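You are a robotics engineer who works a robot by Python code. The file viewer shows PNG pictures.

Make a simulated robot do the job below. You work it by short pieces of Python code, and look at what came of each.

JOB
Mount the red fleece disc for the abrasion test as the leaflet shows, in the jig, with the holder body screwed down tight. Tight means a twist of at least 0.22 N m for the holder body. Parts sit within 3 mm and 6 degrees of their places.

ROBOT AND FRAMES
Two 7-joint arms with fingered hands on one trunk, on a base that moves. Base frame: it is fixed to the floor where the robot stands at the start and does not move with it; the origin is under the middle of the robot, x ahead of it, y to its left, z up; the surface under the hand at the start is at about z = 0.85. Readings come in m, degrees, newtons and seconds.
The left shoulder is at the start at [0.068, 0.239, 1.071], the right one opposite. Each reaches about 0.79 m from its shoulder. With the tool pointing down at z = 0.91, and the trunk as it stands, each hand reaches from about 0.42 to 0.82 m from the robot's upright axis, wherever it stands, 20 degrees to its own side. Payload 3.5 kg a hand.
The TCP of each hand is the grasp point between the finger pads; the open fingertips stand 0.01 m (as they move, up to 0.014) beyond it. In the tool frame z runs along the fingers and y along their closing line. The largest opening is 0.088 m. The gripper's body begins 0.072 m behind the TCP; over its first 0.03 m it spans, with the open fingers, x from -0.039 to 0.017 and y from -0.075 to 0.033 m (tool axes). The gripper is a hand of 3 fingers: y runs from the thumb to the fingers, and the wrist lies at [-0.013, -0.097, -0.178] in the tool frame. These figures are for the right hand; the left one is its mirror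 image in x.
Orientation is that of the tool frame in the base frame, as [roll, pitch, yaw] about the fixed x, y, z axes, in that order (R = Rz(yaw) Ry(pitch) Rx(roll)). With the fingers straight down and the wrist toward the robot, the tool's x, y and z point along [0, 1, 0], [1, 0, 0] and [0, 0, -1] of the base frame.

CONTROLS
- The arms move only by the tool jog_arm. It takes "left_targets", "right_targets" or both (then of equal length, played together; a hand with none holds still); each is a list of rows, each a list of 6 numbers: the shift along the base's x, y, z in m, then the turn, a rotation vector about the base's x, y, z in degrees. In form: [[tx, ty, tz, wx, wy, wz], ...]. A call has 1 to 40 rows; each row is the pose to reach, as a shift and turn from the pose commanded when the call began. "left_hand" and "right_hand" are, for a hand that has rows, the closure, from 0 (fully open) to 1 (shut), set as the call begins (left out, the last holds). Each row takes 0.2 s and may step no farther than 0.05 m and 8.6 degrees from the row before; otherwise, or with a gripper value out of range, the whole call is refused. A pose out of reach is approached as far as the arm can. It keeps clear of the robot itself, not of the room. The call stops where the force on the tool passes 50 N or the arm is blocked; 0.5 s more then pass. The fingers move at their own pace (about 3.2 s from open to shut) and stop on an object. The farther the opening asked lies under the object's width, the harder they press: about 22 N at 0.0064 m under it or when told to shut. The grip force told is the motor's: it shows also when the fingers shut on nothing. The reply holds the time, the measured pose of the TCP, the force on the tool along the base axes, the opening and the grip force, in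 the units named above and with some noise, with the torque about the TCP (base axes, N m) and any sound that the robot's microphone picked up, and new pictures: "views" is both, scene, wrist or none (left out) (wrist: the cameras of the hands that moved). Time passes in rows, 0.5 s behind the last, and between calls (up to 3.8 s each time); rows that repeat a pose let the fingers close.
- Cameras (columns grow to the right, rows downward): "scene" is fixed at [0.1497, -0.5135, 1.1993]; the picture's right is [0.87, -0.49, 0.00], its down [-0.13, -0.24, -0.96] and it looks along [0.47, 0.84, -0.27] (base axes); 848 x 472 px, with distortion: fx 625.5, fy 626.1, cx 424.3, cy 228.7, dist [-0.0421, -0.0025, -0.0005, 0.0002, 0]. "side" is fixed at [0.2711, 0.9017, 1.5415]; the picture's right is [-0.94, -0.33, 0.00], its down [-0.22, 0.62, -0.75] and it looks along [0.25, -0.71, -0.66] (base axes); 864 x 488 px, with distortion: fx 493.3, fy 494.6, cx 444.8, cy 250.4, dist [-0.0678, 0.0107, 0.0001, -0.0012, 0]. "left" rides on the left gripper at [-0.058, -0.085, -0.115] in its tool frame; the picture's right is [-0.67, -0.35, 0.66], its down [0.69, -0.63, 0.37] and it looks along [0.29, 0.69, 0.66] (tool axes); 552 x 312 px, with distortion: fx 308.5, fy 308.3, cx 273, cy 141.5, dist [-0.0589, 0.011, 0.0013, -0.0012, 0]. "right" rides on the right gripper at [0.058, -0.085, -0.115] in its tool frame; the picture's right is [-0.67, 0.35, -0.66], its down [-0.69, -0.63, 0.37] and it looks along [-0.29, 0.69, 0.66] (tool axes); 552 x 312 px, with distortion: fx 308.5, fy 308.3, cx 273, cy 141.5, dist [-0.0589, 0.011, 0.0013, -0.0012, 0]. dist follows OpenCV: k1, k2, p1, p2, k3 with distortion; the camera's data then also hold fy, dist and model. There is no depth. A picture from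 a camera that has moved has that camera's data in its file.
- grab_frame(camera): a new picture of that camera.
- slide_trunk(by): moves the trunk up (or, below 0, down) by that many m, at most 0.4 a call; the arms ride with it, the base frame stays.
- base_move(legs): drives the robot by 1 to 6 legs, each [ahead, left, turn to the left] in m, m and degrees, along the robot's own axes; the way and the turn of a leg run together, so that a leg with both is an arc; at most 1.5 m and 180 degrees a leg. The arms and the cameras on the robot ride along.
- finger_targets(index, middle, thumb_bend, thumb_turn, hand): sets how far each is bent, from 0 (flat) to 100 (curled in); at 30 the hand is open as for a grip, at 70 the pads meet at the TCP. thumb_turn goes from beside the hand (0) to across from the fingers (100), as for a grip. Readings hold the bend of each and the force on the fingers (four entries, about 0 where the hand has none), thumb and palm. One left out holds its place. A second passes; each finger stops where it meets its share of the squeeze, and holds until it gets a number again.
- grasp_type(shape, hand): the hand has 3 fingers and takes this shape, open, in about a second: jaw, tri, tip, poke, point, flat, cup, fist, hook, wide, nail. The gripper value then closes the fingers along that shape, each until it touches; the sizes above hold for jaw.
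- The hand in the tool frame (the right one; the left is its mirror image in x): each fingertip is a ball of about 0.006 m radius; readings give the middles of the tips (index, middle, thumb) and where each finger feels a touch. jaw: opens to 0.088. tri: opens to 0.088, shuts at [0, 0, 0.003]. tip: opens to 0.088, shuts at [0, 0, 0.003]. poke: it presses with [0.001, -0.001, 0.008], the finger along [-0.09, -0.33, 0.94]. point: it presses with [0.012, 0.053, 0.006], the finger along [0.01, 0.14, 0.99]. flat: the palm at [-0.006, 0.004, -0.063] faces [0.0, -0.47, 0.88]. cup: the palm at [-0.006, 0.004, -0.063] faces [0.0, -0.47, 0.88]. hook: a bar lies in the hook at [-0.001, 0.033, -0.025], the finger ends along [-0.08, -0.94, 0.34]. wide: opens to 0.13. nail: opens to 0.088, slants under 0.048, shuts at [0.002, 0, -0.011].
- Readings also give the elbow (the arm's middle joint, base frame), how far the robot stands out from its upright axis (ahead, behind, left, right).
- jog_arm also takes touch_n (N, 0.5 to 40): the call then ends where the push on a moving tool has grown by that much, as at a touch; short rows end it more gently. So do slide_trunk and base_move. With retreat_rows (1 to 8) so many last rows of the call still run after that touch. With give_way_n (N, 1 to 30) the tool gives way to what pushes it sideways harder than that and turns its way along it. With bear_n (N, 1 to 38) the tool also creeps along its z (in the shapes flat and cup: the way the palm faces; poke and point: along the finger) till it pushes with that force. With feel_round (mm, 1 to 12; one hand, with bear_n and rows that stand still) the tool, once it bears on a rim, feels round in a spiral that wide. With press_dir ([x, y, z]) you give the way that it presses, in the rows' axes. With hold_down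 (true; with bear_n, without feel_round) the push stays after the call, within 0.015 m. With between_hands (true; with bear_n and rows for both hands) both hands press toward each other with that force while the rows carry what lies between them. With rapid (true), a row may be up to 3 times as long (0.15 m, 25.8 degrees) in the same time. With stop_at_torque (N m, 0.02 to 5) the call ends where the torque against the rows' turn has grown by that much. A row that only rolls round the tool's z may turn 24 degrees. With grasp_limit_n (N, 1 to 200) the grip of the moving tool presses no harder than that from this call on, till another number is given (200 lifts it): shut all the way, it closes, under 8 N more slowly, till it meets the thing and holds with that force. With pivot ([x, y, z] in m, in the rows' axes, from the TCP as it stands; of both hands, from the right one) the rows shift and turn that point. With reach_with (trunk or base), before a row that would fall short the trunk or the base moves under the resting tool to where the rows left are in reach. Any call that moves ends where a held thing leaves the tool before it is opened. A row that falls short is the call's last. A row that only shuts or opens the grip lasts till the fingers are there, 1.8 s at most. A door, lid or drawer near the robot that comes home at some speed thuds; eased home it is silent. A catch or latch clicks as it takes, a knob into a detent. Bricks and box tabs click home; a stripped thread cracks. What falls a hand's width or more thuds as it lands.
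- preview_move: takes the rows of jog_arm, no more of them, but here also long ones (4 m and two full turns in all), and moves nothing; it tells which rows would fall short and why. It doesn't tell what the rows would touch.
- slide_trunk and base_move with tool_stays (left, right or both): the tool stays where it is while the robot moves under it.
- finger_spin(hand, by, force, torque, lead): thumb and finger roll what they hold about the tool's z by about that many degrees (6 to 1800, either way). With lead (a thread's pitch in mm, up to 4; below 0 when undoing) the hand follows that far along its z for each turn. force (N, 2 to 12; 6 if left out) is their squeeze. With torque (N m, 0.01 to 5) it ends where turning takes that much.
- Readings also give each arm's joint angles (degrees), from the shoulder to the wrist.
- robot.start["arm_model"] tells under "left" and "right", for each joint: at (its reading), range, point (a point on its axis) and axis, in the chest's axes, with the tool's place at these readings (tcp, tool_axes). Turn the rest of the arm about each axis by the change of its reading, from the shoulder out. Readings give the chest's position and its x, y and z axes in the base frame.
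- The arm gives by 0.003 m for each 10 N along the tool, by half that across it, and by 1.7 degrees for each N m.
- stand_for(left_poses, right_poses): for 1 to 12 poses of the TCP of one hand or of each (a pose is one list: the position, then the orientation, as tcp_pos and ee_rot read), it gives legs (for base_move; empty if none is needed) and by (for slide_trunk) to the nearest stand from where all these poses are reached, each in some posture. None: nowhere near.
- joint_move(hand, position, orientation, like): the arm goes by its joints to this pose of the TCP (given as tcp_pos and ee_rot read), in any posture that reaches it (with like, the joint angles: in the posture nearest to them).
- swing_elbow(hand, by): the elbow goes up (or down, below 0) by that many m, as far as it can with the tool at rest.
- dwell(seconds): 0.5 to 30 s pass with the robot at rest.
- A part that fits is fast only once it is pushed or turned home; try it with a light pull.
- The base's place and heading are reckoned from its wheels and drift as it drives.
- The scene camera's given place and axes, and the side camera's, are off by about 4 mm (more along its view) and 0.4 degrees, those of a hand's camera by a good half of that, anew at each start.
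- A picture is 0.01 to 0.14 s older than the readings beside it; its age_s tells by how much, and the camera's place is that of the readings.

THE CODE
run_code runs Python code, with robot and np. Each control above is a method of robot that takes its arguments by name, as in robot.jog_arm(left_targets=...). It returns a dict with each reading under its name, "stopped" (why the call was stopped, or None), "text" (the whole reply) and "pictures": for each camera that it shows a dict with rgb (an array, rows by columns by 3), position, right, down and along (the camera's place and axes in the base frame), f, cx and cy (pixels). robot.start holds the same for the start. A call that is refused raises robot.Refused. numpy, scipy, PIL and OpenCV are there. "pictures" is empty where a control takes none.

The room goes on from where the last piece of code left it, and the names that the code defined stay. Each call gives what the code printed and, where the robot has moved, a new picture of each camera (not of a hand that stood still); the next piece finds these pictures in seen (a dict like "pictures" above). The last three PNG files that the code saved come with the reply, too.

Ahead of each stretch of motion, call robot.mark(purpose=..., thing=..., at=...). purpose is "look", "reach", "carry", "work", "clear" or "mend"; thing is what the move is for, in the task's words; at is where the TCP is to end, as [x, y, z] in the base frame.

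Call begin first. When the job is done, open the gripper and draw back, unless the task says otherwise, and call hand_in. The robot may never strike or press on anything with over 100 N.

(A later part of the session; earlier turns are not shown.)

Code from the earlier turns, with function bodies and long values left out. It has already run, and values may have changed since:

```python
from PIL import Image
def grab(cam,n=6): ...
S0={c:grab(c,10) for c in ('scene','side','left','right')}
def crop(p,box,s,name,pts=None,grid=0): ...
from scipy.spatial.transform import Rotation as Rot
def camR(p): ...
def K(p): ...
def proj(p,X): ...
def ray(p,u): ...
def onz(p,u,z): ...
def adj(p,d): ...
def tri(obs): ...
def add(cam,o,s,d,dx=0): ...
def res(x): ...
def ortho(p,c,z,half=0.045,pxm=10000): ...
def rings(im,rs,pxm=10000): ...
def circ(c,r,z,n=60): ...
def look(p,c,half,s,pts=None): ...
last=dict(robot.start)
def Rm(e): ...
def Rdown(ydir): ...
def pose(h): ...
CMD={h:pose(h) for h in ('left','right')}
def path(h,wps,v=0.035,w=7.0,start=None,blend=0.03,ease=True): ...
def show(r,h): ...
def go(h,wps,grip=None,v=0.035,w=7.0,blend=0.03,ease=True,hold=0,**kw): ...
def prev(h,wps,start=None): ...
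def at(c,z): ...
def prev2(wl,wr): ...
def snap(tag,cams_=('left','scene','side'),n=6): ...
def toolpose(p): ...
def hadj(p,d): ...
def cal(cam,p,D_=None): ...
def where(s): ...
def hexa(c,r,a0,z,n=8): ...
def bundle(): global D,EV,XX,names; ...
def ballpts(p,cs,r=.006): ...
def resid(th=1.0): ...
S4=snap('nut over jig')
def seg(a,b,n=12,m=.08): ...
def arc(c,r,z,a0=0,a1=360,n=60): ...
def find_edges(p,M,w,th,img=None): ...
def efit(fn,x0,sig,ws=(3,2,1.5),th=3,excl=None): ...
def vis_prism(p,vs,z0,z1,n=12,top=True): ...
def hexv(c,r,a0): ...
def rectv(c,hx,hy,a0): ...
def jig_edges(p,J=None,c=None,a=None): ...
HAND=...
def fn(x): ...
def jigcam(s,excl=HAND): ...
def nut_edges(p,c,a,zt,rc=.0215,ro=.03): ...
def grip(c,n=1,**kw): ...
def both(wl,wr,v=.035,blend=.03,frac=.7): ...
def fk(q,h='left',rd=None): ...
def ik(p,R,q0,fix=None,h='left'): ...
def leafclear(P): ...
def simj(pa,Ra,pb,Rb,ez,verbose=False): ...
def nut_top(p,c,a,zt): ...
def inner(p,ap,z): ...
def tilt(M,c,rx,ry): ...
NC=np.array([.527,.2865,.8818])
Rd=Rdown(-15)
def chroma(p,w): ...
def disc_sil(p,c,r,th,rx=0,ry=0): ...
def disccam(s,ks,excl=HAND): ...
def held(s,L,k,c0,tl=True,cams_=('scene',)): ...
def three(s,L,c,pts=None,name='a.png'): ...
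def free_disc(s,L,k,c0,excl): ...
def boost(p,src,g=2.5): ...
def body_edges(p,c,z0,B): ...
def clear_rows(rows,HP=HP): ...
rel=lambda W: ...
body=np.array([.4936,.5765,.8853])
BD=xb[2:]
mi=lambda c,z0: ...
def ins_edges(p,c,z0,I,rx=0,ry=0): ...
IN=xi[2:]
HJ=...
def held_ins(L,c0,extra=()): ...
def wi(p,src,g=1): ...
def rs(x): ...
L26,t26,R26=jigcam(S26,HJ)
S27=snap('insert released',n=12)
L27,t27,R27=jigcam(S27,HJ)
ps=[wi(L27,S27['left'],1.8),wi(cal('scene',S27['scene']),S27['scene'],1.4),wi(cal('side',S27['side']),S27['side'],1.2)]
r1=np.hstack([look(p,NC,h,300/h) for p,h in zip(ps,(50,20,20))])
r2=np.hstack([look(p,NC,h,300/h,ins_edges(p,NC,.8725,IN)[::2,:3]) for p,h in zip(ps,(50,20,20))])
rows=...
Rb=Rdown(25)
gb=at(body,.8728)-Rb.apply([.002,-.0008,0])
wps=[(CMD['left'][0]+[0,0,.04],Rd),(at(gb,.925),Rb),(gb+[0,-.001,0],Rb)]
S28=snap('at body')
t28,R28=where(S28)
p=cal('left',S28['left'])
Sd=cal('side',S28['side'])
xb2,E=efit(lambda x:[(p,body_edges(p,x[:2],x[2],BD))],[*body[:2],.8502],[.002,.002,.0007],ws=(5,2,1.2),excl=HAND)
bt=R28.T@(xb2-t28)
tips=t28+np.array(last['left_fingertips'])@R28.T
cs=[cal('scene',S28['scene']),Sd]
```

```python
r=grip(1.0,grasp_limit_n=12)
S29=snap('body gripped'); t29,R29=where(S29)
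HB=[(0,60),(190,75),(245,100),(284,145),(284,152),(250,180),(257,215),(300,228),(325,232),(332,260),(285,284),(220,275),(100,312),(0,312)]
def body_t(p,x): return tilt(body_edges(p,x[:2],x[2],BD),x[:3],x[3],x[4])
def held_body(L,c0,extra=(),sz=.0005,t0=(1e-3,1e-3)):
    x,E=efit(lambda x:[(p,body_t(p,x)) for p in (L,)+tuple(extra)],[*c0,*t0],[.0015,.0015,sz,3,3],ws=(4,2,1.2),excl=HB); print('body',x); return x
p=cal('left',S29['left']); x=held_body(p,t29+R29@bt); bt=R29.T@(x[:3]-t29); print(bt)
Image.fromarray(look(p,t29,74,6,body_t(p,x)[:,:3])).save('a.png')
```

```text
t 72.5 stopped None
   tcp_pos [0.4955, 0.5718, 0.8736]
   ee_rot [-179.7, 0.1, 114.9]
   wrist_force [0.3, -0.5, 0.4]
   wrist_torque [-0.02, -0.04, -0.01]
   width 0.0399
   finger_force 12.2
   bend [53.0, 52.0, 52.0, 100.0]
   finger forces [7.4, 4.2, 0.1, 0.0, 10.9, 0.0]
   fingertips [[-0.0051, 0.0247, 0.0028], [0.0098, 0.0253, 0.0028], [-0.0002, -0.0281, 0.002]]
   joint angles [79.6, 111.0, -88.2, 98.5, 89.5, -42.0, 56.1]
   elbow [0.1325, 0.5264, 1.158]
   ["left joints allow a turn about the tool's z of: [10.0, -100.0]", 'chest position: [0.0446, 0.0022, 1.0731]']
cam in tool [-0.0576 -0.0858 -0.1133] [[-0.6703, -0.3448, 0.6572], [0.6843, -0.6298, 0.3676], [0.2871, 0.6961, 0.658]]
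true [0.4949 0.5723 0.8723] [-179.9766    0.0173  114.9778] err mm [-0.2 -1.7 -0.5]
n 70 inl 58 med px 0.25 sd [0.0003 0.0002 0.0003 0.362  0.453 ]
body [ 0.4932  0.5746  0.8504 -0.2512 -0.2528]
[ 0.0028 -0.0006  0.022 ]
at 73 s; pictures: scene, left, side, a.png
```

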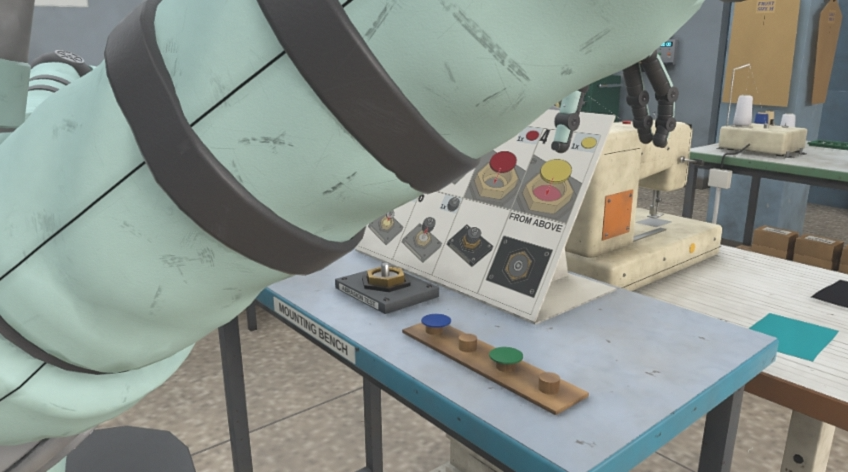

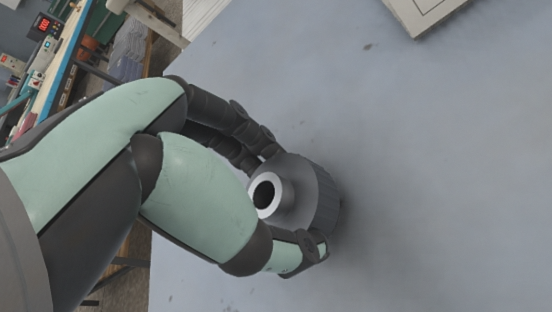

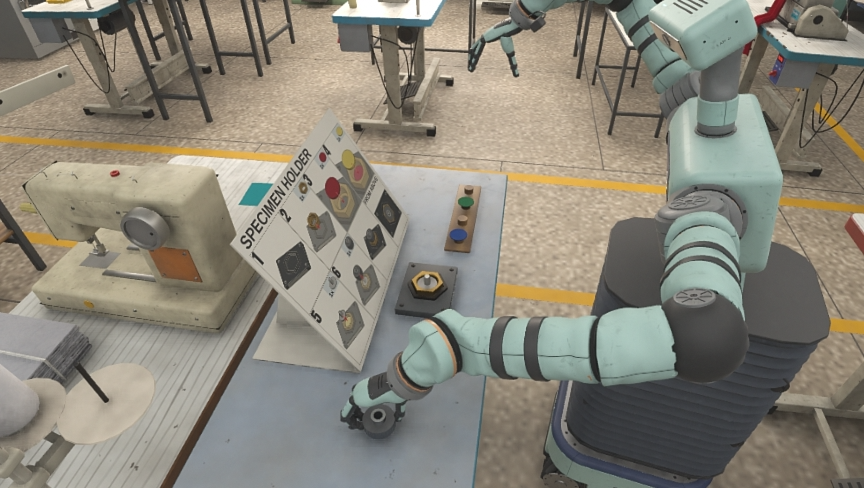

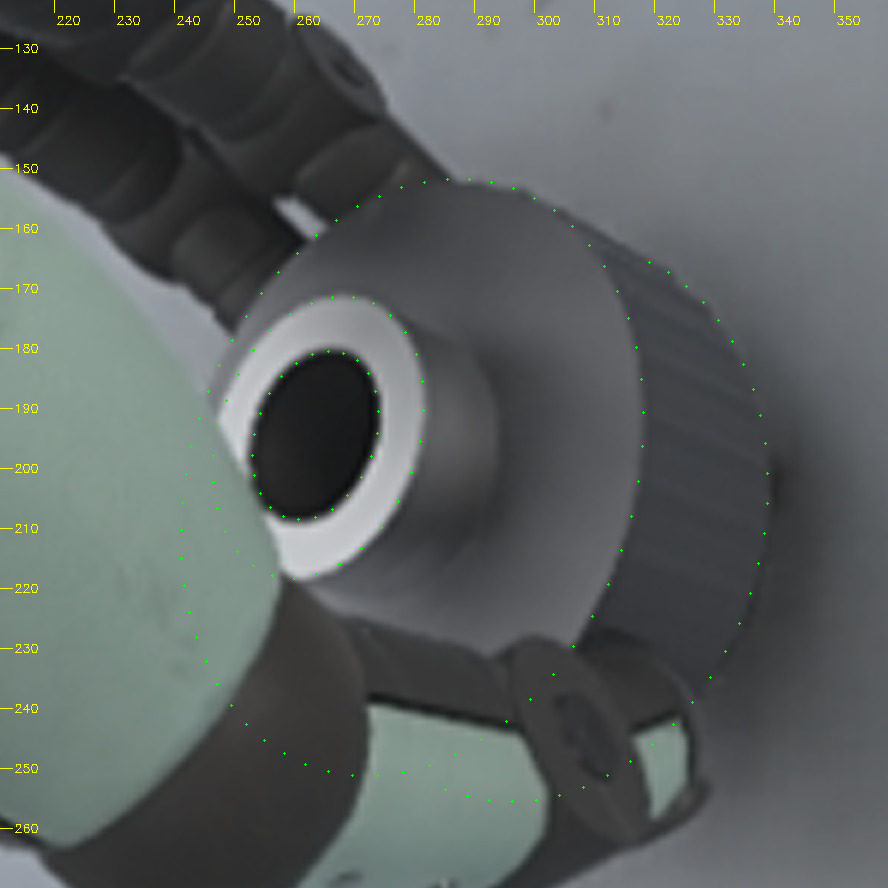

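```python
Rs=Rdown(50); AX=np.array([.5269,.2868])
tg=at(AX,.9215)-Rs.apply([bt[0],bt[1],0]); p0=CMD['left'][0]
wps=[(p0+[0,0,.05],Rb),(at(tg,.938),Rs),(tg,Rs)]
rows=path('left',wps,.022,blend=.018); clear_rows(rows)
pr=robot.preview_move(left_targets=rows+rel([(at(tg,.902),Rs),(at(tg,.902),Rdown(-30)),(at(tg,.901),Rdown(-115))])); print(pr['text']); assert 'every row' in pr['text']
robot.mark(purpose='carry',thing='holder body',at=at(tg,.902).tolist())
r=go('left',wps,v=.022,blend=.018)
S30=snap('body over nut'); where(S30)
if not r['stopped']:
    L30,t30,R30=jigcam(S30,HB)
    x=held_body(L30,t30+R30@bt); x=held_body(L30,x[:3],[cal(c,S30[c]) for c in ('scene','side')]); print('off',(at(AX,.8948)-x[:3])*1000,R30.T@(x[:3]-t30))
    Image.fromarray(np.hstack([look(p,x[:3],h,300/h,np.vstack([body_t(p,x)[::2,:3],nut_top(p,NC[:2],11.2,NC[2])[::2,:3]])) for p,h in zip((L30,cal('scene',S30['scene']),cal('side',S30['side'])),(75,30,30))])).save('a.png')
```

```text
leaflet clearance [0.0653 0.0654 0.0937 0.1176 0.1804 0.2483]
every row is in reach
left fingertips at the last pose, as now bent (base frame): [[0.514, 0.264, 0.898], [0.527, 0.257, 0.898], [0.541, 0.31, 0.899]]
t 76.6 stopped None
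   tcp_pos [0.5294, 0.2844, 0.9226]
   ee_rot [179.8, -0.1, 140.1]
   wrist_force [0.7, 0.2, -2.4]
   wrist_torque [0.01, -0.01, 0.03]
   width 0.0394
   finger_force 12.2
   bend [53.0, 52.0, 53.0, 100.0]
   finger forces [6.7, 4.8, 0.1, 0.1, 11.2, 0.0]
   fingertips [[-0.0049, 0.0236, 0.0033], [0.0091, 0.0263, 0.0033], [0.0004, -0.0276, 0.0019]]
   joint angles [105.6, 76.7, -88.4, 118.6, 104.4, -114.4, 153.1]
   elbow [0.2971, 0.4528, 1.1586]
   ["left joints allow a turn about the tool's z of: [160.0, -20.0]", 'chest position: [0.0451, 0.0, 1.0713]']
cam in tool [-0.0586 -0.0859 -0.1147] [[-0.6684, -0.3501, 0.6563], [0.6863, -0.6304, 0.3627], [0.2867, 0.6929, 0.6616]]
true [0.5291 0.2835 0.9224] [179.8594  -0.28   140.0514] err mm [-0.4 -2.   0.9]
n 130 inl 102 med px 0.19 sd [0.0003 0.0003 0.0003 0.0017 0.0016 0.0013]
cam corr [ 0.   1.  -0.6  0.1 -0.9 -0.4] tcp [0.5292 0.2845 0.9218]
n 66 inl 62 med px 0.22 sd [0.0003 0.0004 0.0003 0.4011 0.4538]
body [ 0.5263  0.2856  0.8999 -0.4821 -0.4397]
n 284 inl 250 med px 0.16 sd [0.0002 0.0002 0.0001 0.3073 0.3053]
body [ 0.5264  0.286   0.8996 -0.4375 -0.5488]
off [ 0.5427  0.8215 -4.7617] [ 0.0031 -0.0008  0.0222]
at 77 s; pictures: scene, left, side, a.png
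```

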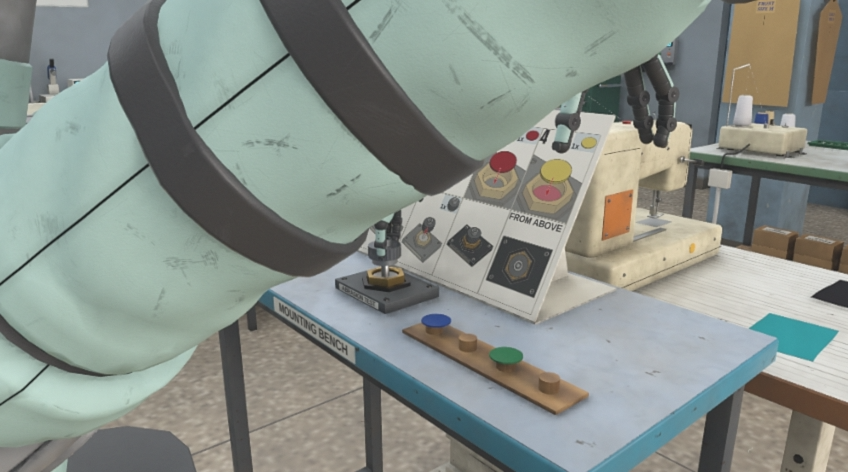

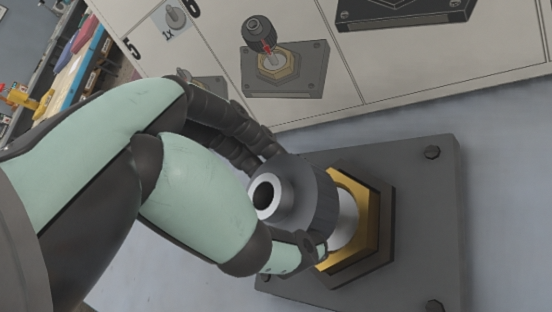

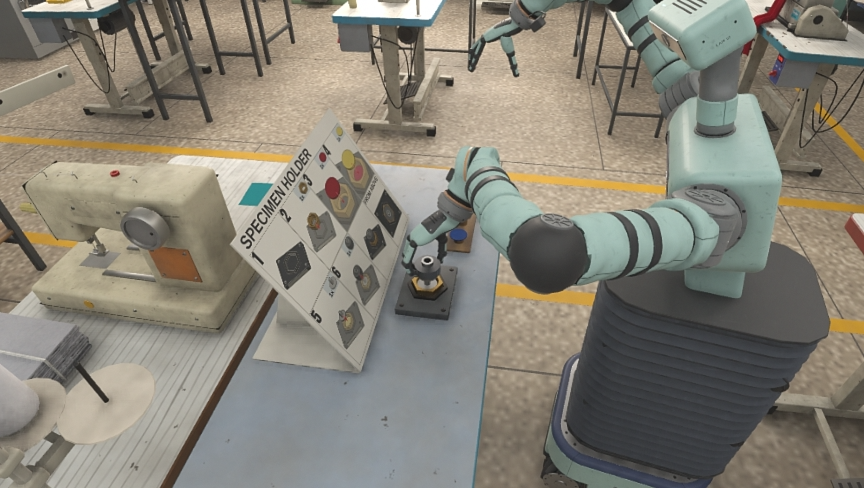

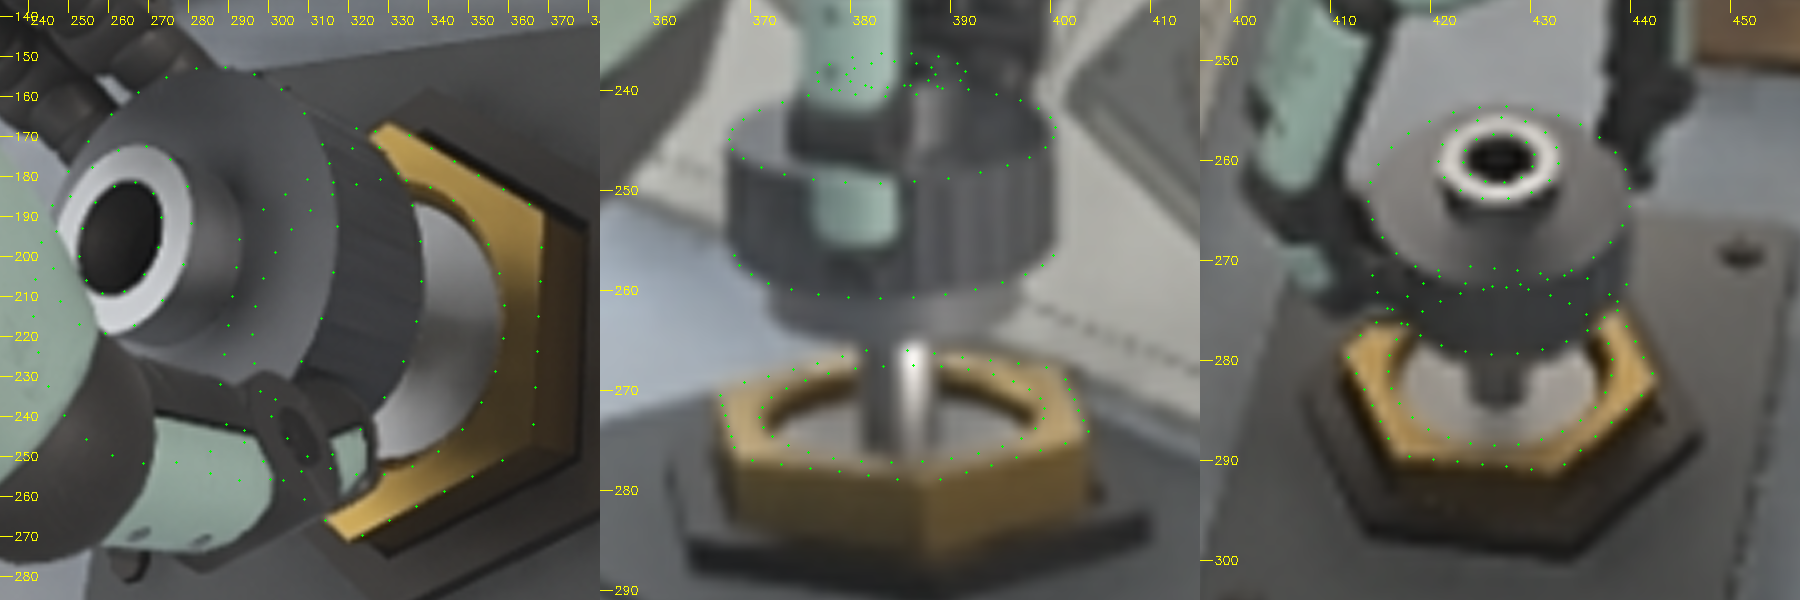

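```python
bt=R30.T@(x[:3]-t30); p0=CMD['left'][0]; d=np.array([.0005,.0005,0]); Rs2=Rot.from_rotvec([.3,.4,0],degrees=True)*Rs
r=go('left',[(p0+d+[0,0,-.002],Rs2),(p0+d+[0,0,-.0235],Rs2)],v=.003,blend=.0015,touch_n=4)
S31=snap('body on nut'); L31,t31,R31=jigcam(S31,HB)
def bodyfit(s,L,c0,name='a.png',sz=.001):
    ps=(L,cal('scene',s['scene']),cal('side',s['side']))
    x=held_body(L,c0); x=held_body(L,x[:3],ps[1:],sz=sz); print('off',((NC-x[:3])*1000).round(2))
    Image.fromarray(np.vstack([np.hstack([look(wi(p,p,1.3),x[:3]+[0,0,.01],h,300/h,np.vstack([body_t(p,x)[::2,:3],nut_top(p,NC[:2],11.2,NC[2])[::2,:3]]) if k else None) for p,h in zip(ps,(75,30,30))]) for k in (0,1)])).save(name)
    return x
x=bodyfit(S31,L31,t31+R31@bt); print(R31.T@(x[:3]-t31))
```

```text
t 78.9 stopped stopped in row 9 (left hand): the force on the tool changed by as much as was asked; the commanded pose now lies on the row's line, as far along as the tool got
   tcp_pos [0.5299, 0.284, 0.9048]
   ee_rot [179.9, -0.9, 140.1]
   wrist_force [1.0, 0.3, 0.7]
   wrist_torque [0.04, 0.0, -0.01]
   width 0.0394
   finger_force 12.3
   bend [53.0, 52.0, 53.0, 100.0]
   finger forces [7.7, 4.5, 0.1, 0.0, 11.3, 0.0]
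   fingertips [[-0.0048, 0.0253, 0.0022], [0.0091, 0.0263, 0.0033], [-0.0007, -0.0285, 0.0022]]
   joint angles [103.4, 75.7, -89.0, 118.2, 101.8, -113.0, 153.2]
   elbow [0.3028, 0.454, 1.1475]
   ["left joints allow a turn about the tool's z of: [170.0, -20.0]", 'chest position: [0.0451, -0.0002, 1.0713]', "stopped in row 9 (left hand): the force on the tool changed by as much as was asked; the commanded pose now lies on the row's line, as far along as the tool got"]
cam in tool [-0.0572 -0.0839 -0.1145] [[-0.6715, -0.3516, 0.6523], [0.6854, -0.6294, 0.3663], [0.2817, 0.693, 0.6636]]
n 123 inl 103 med px 0.16 sd [0.0003 0.0002 0.0003 0.0017 0.0016 0.0012]
cam corr [-0.6  0.2 -0.4 -0.5 -1.   0.5] tcp [0.5299 0.2853 0.9036]
n 66 inl 56 med px 0.21 sd [0.0003 0.0004 0.0004 0.4571 0.4285]
body [ 0.5274  0.2866  0.8814 -0.3064 -0.4212]
n 289 inl 250 med px 0.17 sd [0.0002 0.0002 0.0001 0.3112 0.3009]
body [ 0.5274  0.2866  0.8816 -0.0401 -0.3628]
off [-0.35 -0.13  0.16]
[ 0.0025 -0.0006  0.022 ]
at 79 s; pictures: scene, left, side, a.png
```

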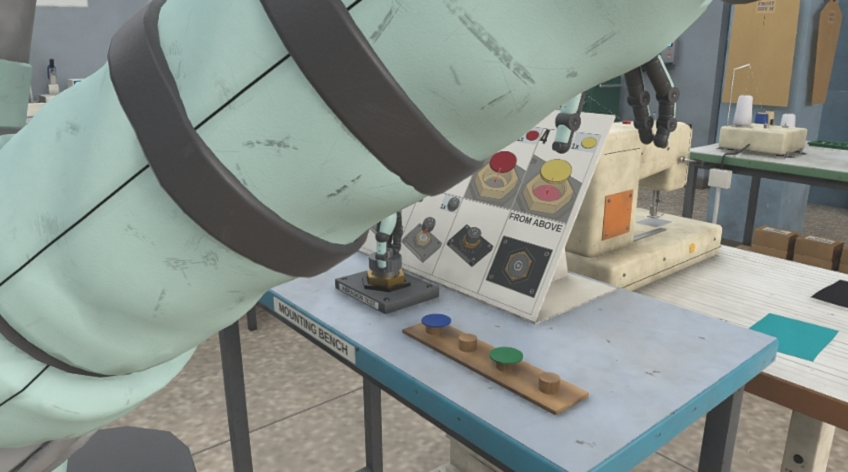

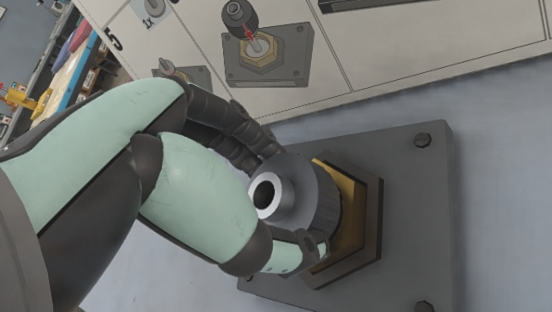

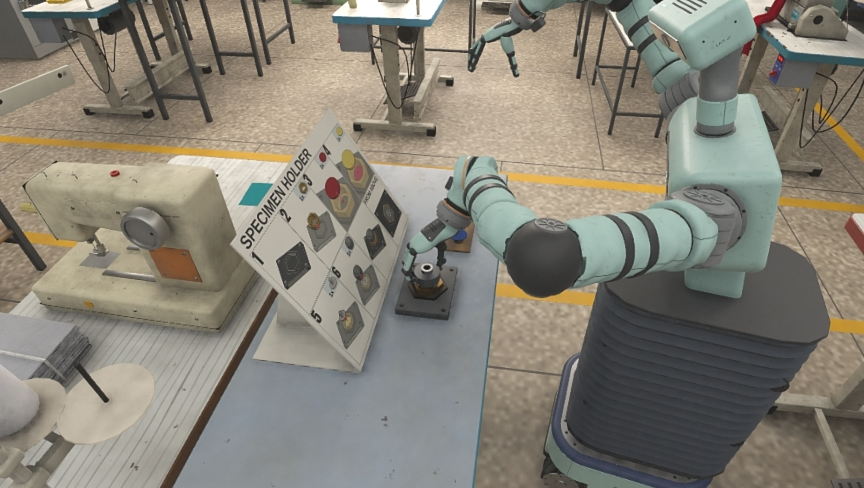

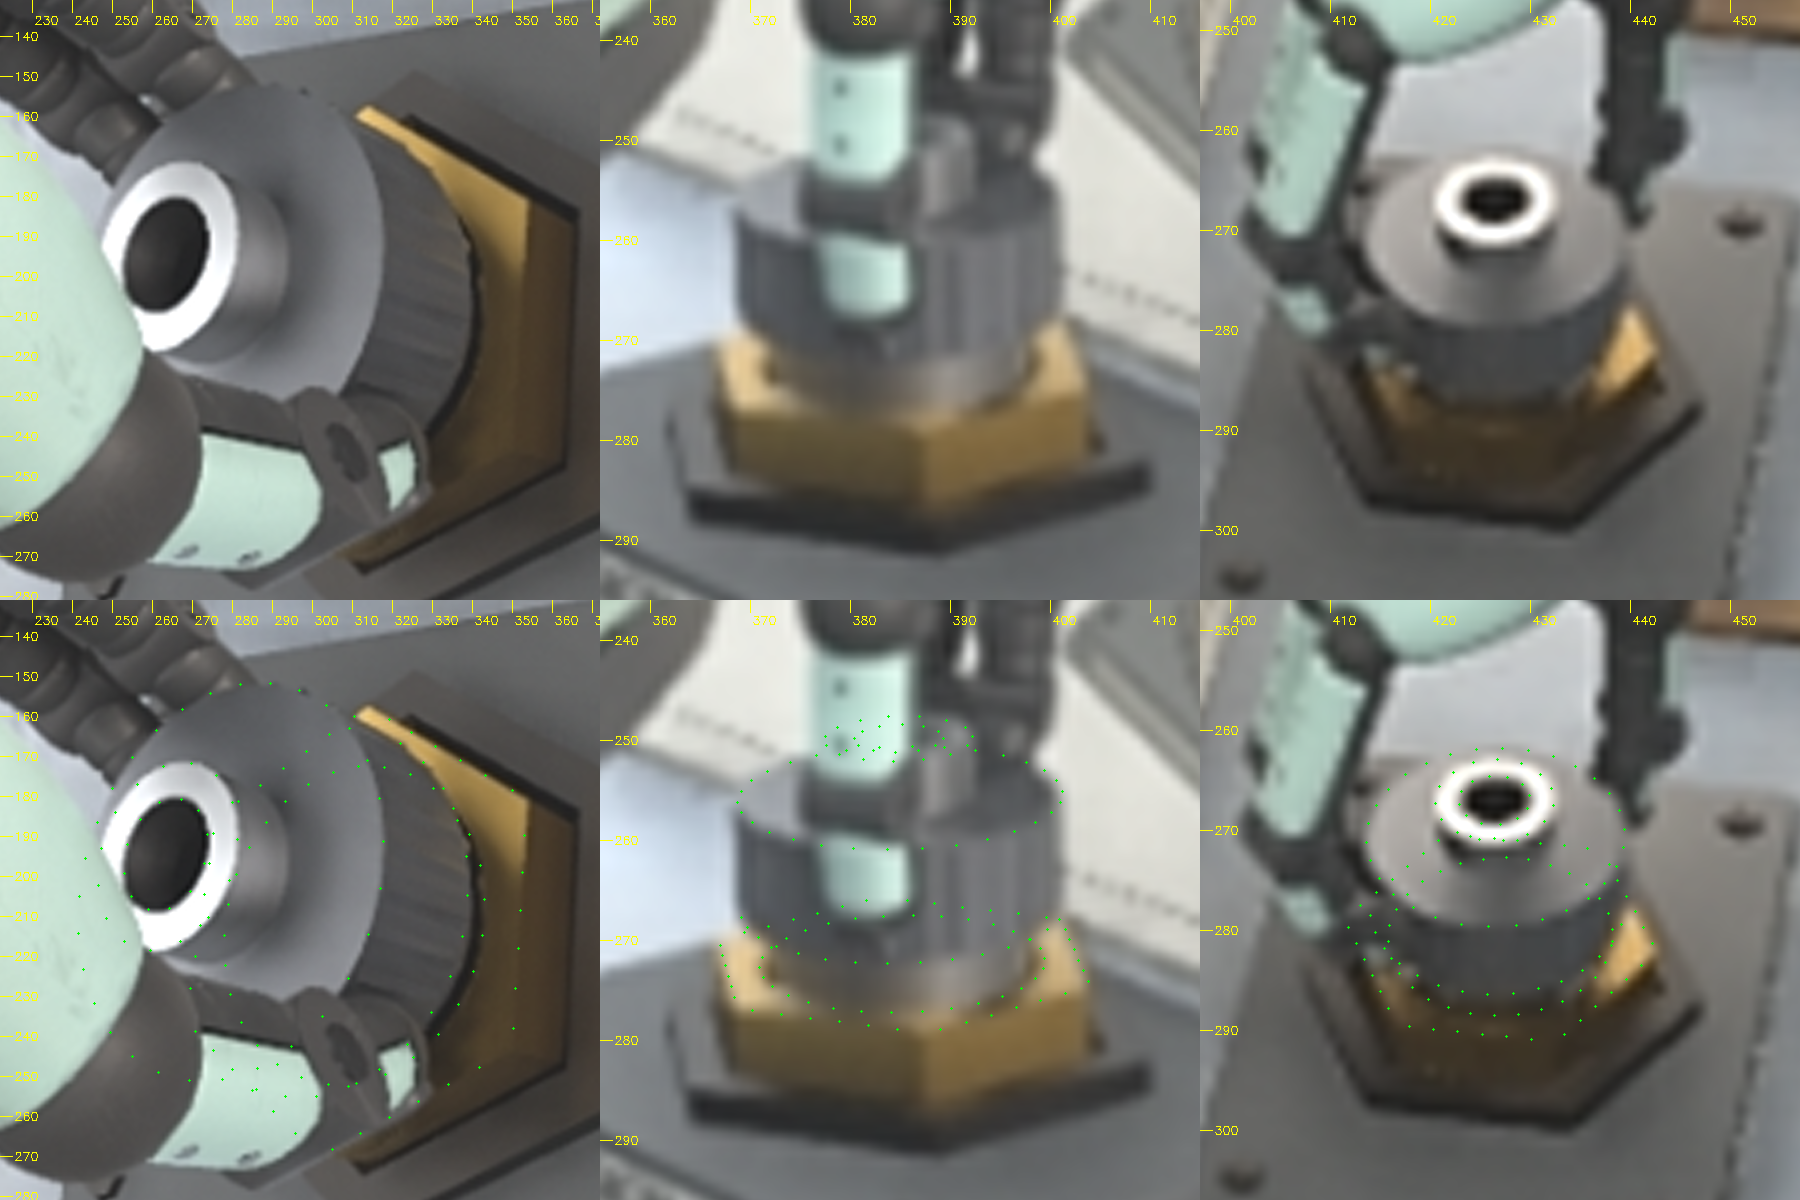

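```python
print(Rot.from_matrix(R31).as_euler('xyz',degrees=True))
def turn(deg,piv,step=8.4,dz=0,dxy=(0,0),**kw):
    n=int(np.ceil(abs(deg)/step)); rows=[[dxy[0]*min(1,(i+1)/3),dxy[1]*min(1,(i+1)/3),dz*(i+1)/n,0,0,deg*(i+1)/n] for i in range(n)]
    pr=robot.preview_move(left_targets=rows); assert 'every row' in pr['text'],pr['text']
    r=robot.jog_arm(left_targets=rows,pivot=[float(piv[0]),float(piv[1]),0.0],**kw); last.update(r); show(r,'left'); return r
robot.mark(purpose='work',thing='holder body',at=at(NC,.902).tolist())
r=turn(-165,x[:2]-t31[:2],dxy=(-.0003,0),bear_n=4,stop_at_torque=0.2)
S32=snap('stroke 1'); L32,t32,R32=jigcam(S32,HB)
x=bodyfit(S32,L32,t32+R32@bt); print(R32.T@(x[:3]-t32))
```

```text
[179.9743  -0.6917 139.9786]
t 83.3 stopped None
   tcp_pos [0.5243, 0.2862, 0.9036]
   ee_rot [179.9, -1.0, -24.6]
   wrist_force [-1.4, -1.1, 2.2]
   wrist_torque [-0.03, 0.02, 0.02]
   width 0.0394
   finger_force 11.9
   bend [53.0, 52.0, 52.0, 100.0]
   finger forces [7.7, 5.2, 0.0, 0.0, 11.4, 0.0]
   fingertips [[-0.0048, 0.0253, 0.0022], [0.0109, 0.0259, 0.0029], [-0.0007, -0.0285, 0.0022]]
   joint angles [81.9, 73.7, -63.6, 80.3, 163.5, -107.2, -56.5]
   elbow [0.2989, 0.4641, 1.0893]
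   ["left joints allow a turn about the tool's z of: [0.0, -180.0]", 'chest position: [0.0448, -0.0001, 1.0713]']
cam in tool [-0.0581 -0.0862 -0.1153] [[-0.6697, -0.3505, 0.6547], [0.6869, -0.6275, 0.3666], [0.2824, 0.6952, 0.661]]
n 113 inl 108 med px 0.17 sd [0.0003 0.0002 0.0002 0.0016 0.0017 0.0012]
cam corr [-0.3 -0.  -1.4  0.4 -0.2  1.7] tcp [0.5241 0.2872 0.9025]
n 64 inl 53 med px 0.18 sd [0.0002 0.0004 0.0004 0.4562 0.3859]
body [0.5269 0.2865 0.8805 0.6677 0.2811]
n 190 inl 149 med px 0.24 sd [0.0002 0.0002 0.0001 0.3464 0.3147]
body [ 0.527   0.2869  0.8812  0.2871 -0.0211]
off [-0.02 -0.36  0.65]
[ 0.0024 -0.001   0.0214]
at 83 s; pictures: scene, left, side, a.png
```

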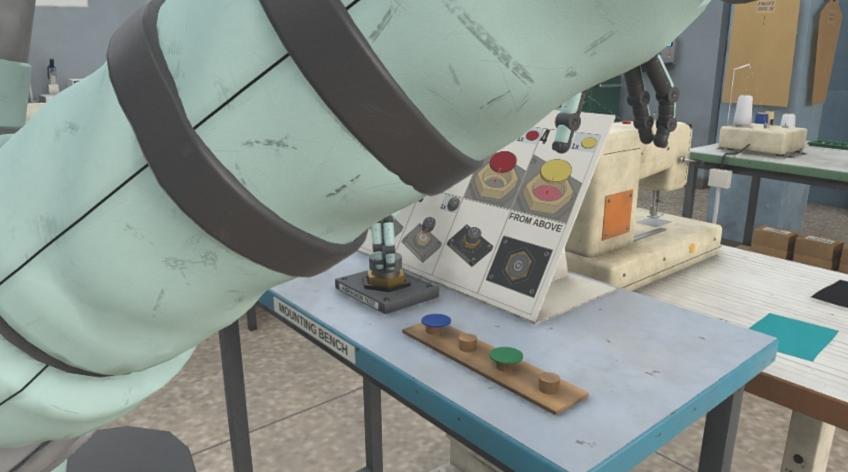

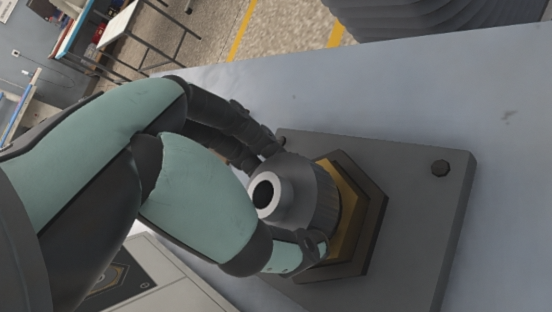

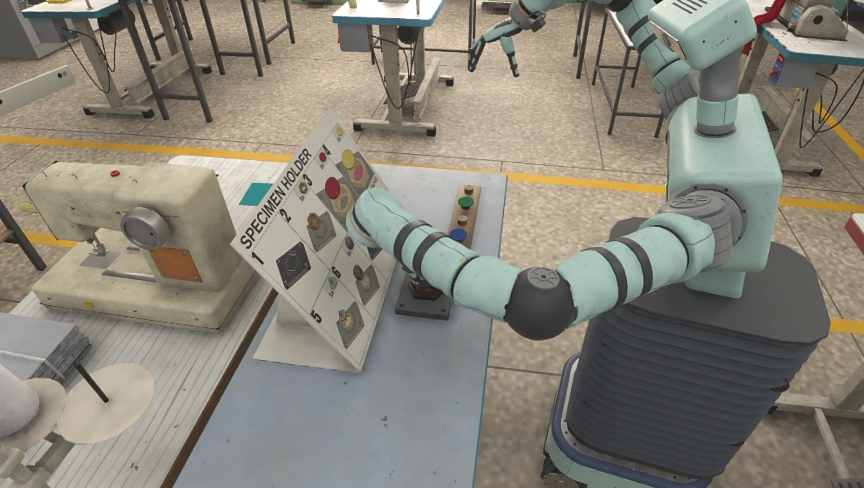

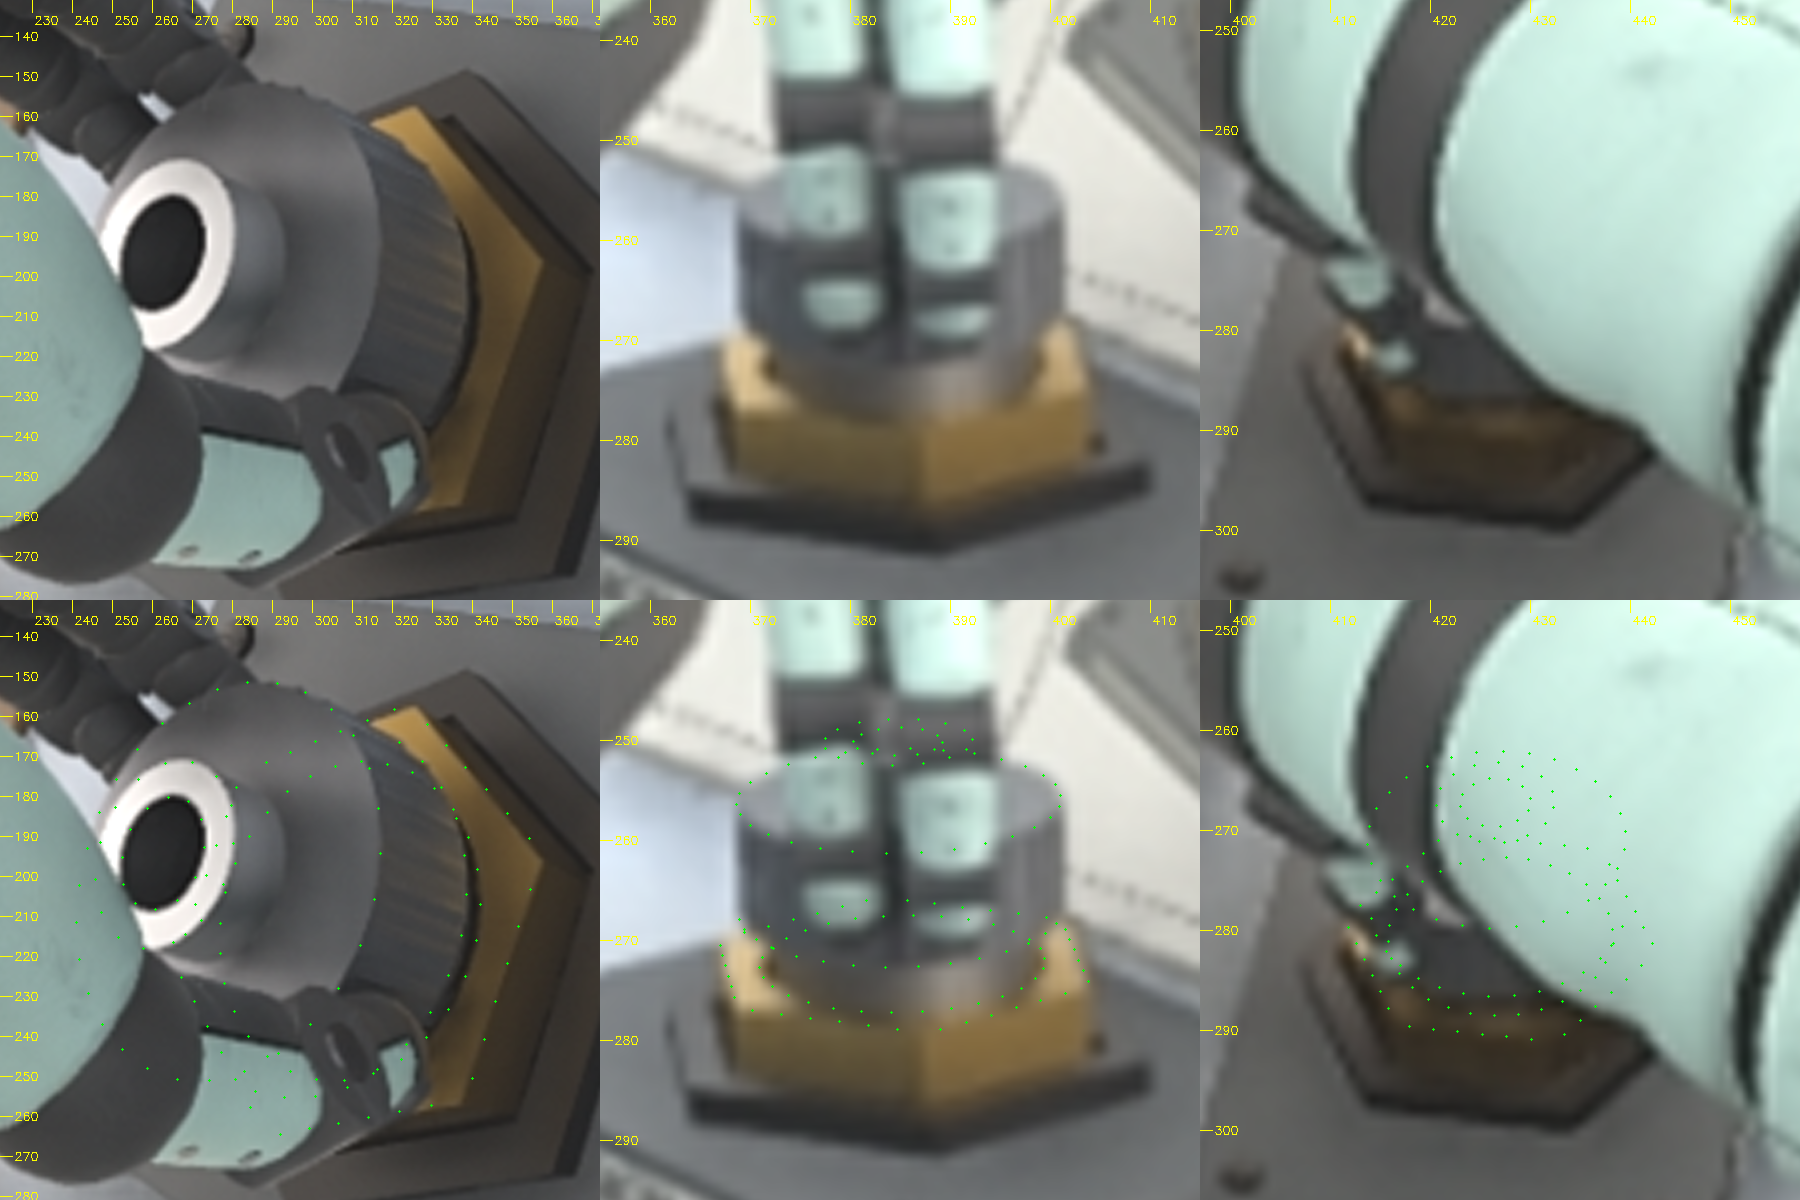

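```python
def stroke(deg,piv,c,step,dz=0,dxy=(0,0),**kw):
    n=int(np.ceil(abs(deg)/step)); w=np.r_[.5,np.ones(n-1),.5]; s=np.cumsum(w)/w.sum()
    rows=[[0]*6]+[[dxy[0]*t,dxy[1]*t,dz*t,0,0,deg*t] for t in s]
    rows=np.round(rows,5).tolist()
    pr=robot.preview_move(left_targets=rows); assert 'every row' in pr['text'],pr['text']
    r=robot.jog_arm(left_targets=rows,left_hand=c,pivot=[float(piv[0]),float(piv[1]),0.0],**kw); last.update(r); show(r,'left'); return r
try:
    r=stroke(172,NC[:2]-t32[:2],.38,18)
    S33=snap('wound back 1'); L33,t33,R33=jigcam(S33,HAND)
    x=bodyfit(S33,L33,at(NC,.881)); print(R33.T@(x[:3]-t33))
except robot.Refused as e: print(e)
```

```text
t 87.2 stopped None
   tcp_pos [0.5315, 0.2848, 0.9019]
   ee_rot [-179.9, -0.4, 147.1]
   wrist_force [0.4, 0.5, 0.1]
   wrist_torque [-0.01, 0.01, 0.01]
   width 0.0529
   finger_force 0.0
   bend [46.0, 45.0, 47.0, 99.0]
   finger forces [0.0, 0.0, 0.0, 0.0, 0.0, 0.0]
   fingertips [[-0.0044, 0.0328, 0.0029], [0.009, 0.0328, 0.0023], [0.0005, -0.0351, 0.0027]]
   joint angles [101.4, 73.5, -86.7, 115.9, 106.7, -119.6, 162.2]
   elbow [0.3108, 0.4465, 1.1412]
   ["left joints allow a turn about the tool's z of: [170.0, -10.0]", 'chest position: [0.0448, 0.0, 1.0715]']
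cam in tool [-0.0561 -0.0843 -0.1148] [[-0.6701, -0.348, 0.6557], [0.6849, -0.6305, 0.3653], [0.2863, 0.6938, 0.6608]]
n 80 inl 72 med px 0.15 sd [0.0003 0.0003 0.0003 0.0017 0.0016 0.0014]
cam corr [ 0.1  1.1 -1.1  0.8  0.6  0. ] tcp [0.5303 0.2878 0.9009]
n 62 inl 53 med px 0.21 sd [0.0002 0.0004 0.0004 0.4787 0.4057]
body [ 0.5272  0.2877  0.8809 -0.7281  0.2881]
n 277 inl 224 med px 0.27 sd [0.0002 0.0002 0.0001 0.3193 0.3052]
body [ 0.5271  0.2874  0.8816 -0.1828  0.3045]
off [-0.12 -0.95  0.25]
[ 0.0023 -0.002   0.0194]
at 87 s; pictures: scene, left, side, a.png
```

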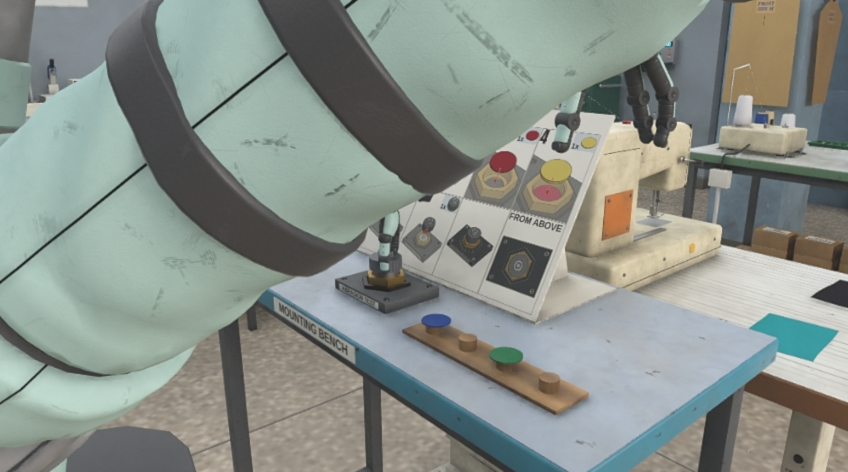

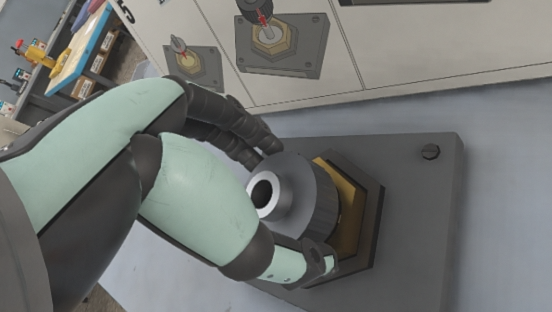

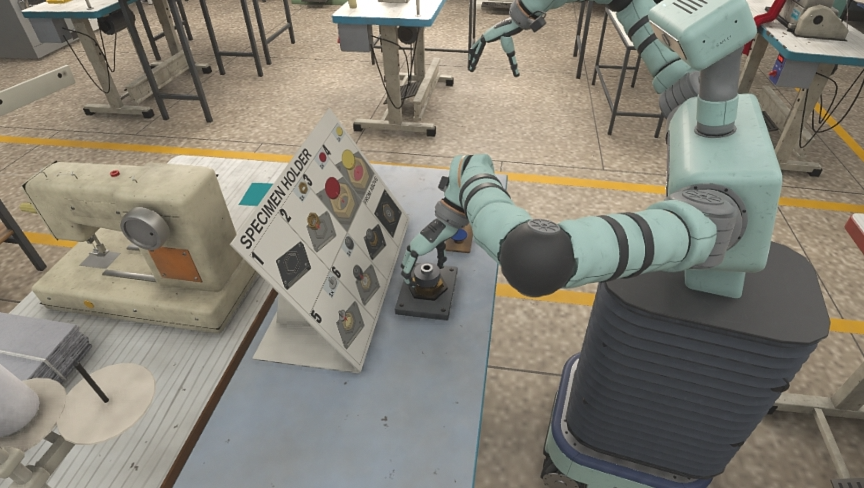

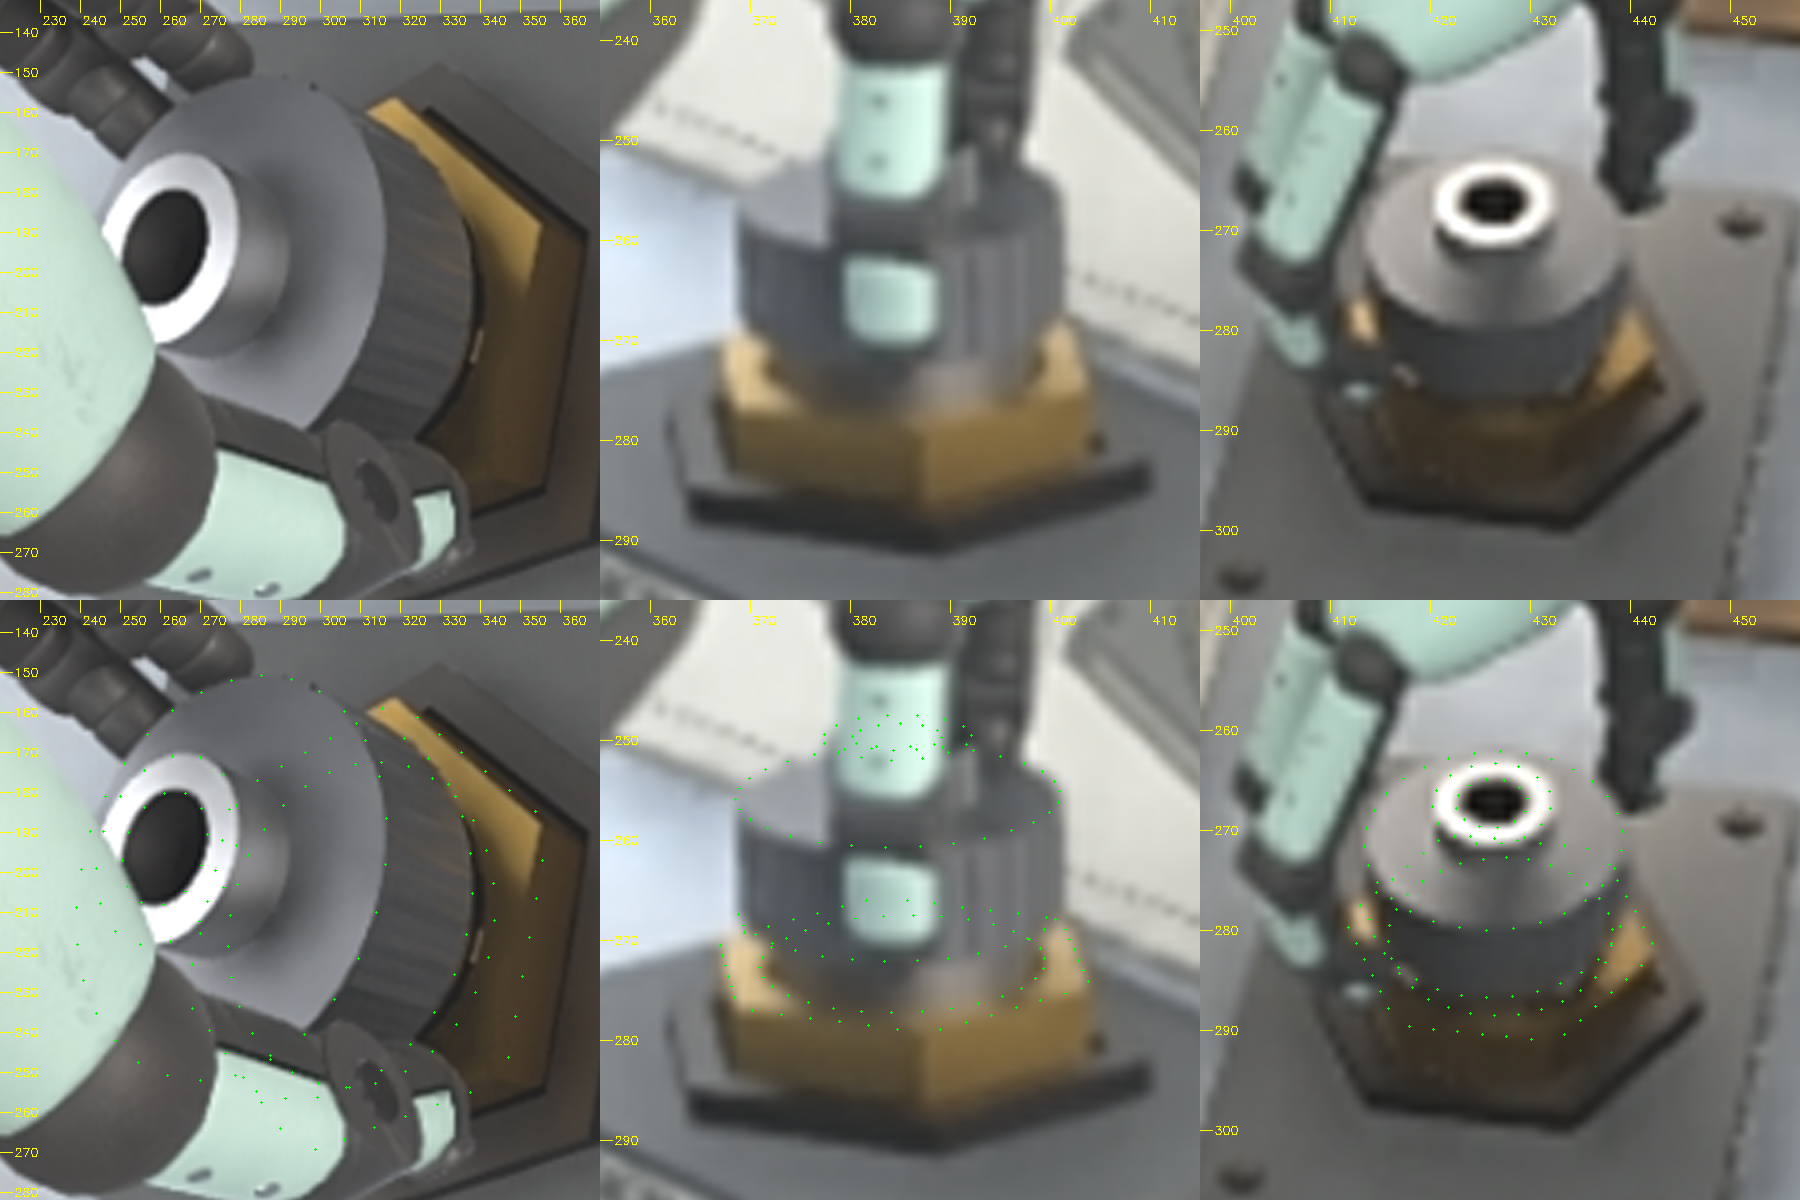

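```python
def jigcam(s,excl=HAND):
    p=cal('left',s['left']); best=None
    for d in ([0,0,0],np.array(s['read']['left_tcp_pos'])-toolpose(s['left'])[0]):
        import io,contextlib
        with contextlib.redirect_stdout(io.StringIO()):
            x,E=efit(lambda x:[(adj(p,x),jig_edges(p))],np.r_[np.array(d)*.7,0,0,0],[.001]*3+[.002]*3,excl=excl,ws=(4,3,2,1.5))
        sc=(E[0][2]&(np.abs(((proj(adj(p,x),jig_edges(p)[:,:3])-E[0][0])*E[0][1]).sum(1))<.5)).sum()
        if best is None or sc>best[0]: best=(sc,x)
    x=best[1]; t,R=toolpose(adj(s['left'],x)); print('inl',best[0],'cam corr',(x*1000).round(1),'tcp',t); return adj(p,x),t,R
def height(s,z0,cs=('scene','side'),L=None):
    ps=[cal(c,s[c]) for c in cs]+([L] if L is not None else [])
    x,E=efit(lambda x:[(p,body_edges(p,x[:2],x[2],BD)) for p in ps],[*NC[:2],z0],[.0003,.0003,.002],ws=(3,2,1.2),excl=HB); print(s['tag'],'body bottom',(x*1000).round(2)); return x
for s in (S31,S33): height(s,.8815)
L33,t33,R33=jigcam(S33,HAND)
for s,L in ((S31,L31),(S32,L32),(S33,L33)): height(s,.8815,(),L)
Image.fromarray(np.hstack([crop(wi(s['scene'],s['scene'],1.4),(360,240,410,295),12,None,grid=10) for s in (S31,S32,S33)])).save('a.png')
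crop(S0['scene'],(440,215,500,275),14,'b.png'); crop(S4['left'],(135,0,255,90),10,'c.png')
```

```text
n 220 inl 197 med px 0.13 sd [0.0001 0.0001 0.0001]
body on nut body bottom [526.91 286.91 881.86]
n 214 inl 197 med px 0.12 sd [0.0001 0.0001 0.0001]
wound back 1 body bottom [527.09 286.7  881.33]
inl 103 cam corr [ 0.1 -0.9 -0.7 -0.3 -0.4 -0.5] tcp [0.5304 0.2857 0.9012]
n 65 inl 56 med px 0.26 sd [0.0001 0.0002 0.0003]
body on nut body bottom [527.14 286.47 881.79]
n 65 inl 58 med px 0.25 sd [0.0001 0.0002 0.0003]
stroke 1 body bottom [526.98 286.54 881.04]
n 59 inl 55 med px 0.2 sd [0.0001 0.0002 0.0003]
wound back 1 body bottom [527.58 286.41 880.98]
at 87 s; pictures: a.png, b.png, c.png
```

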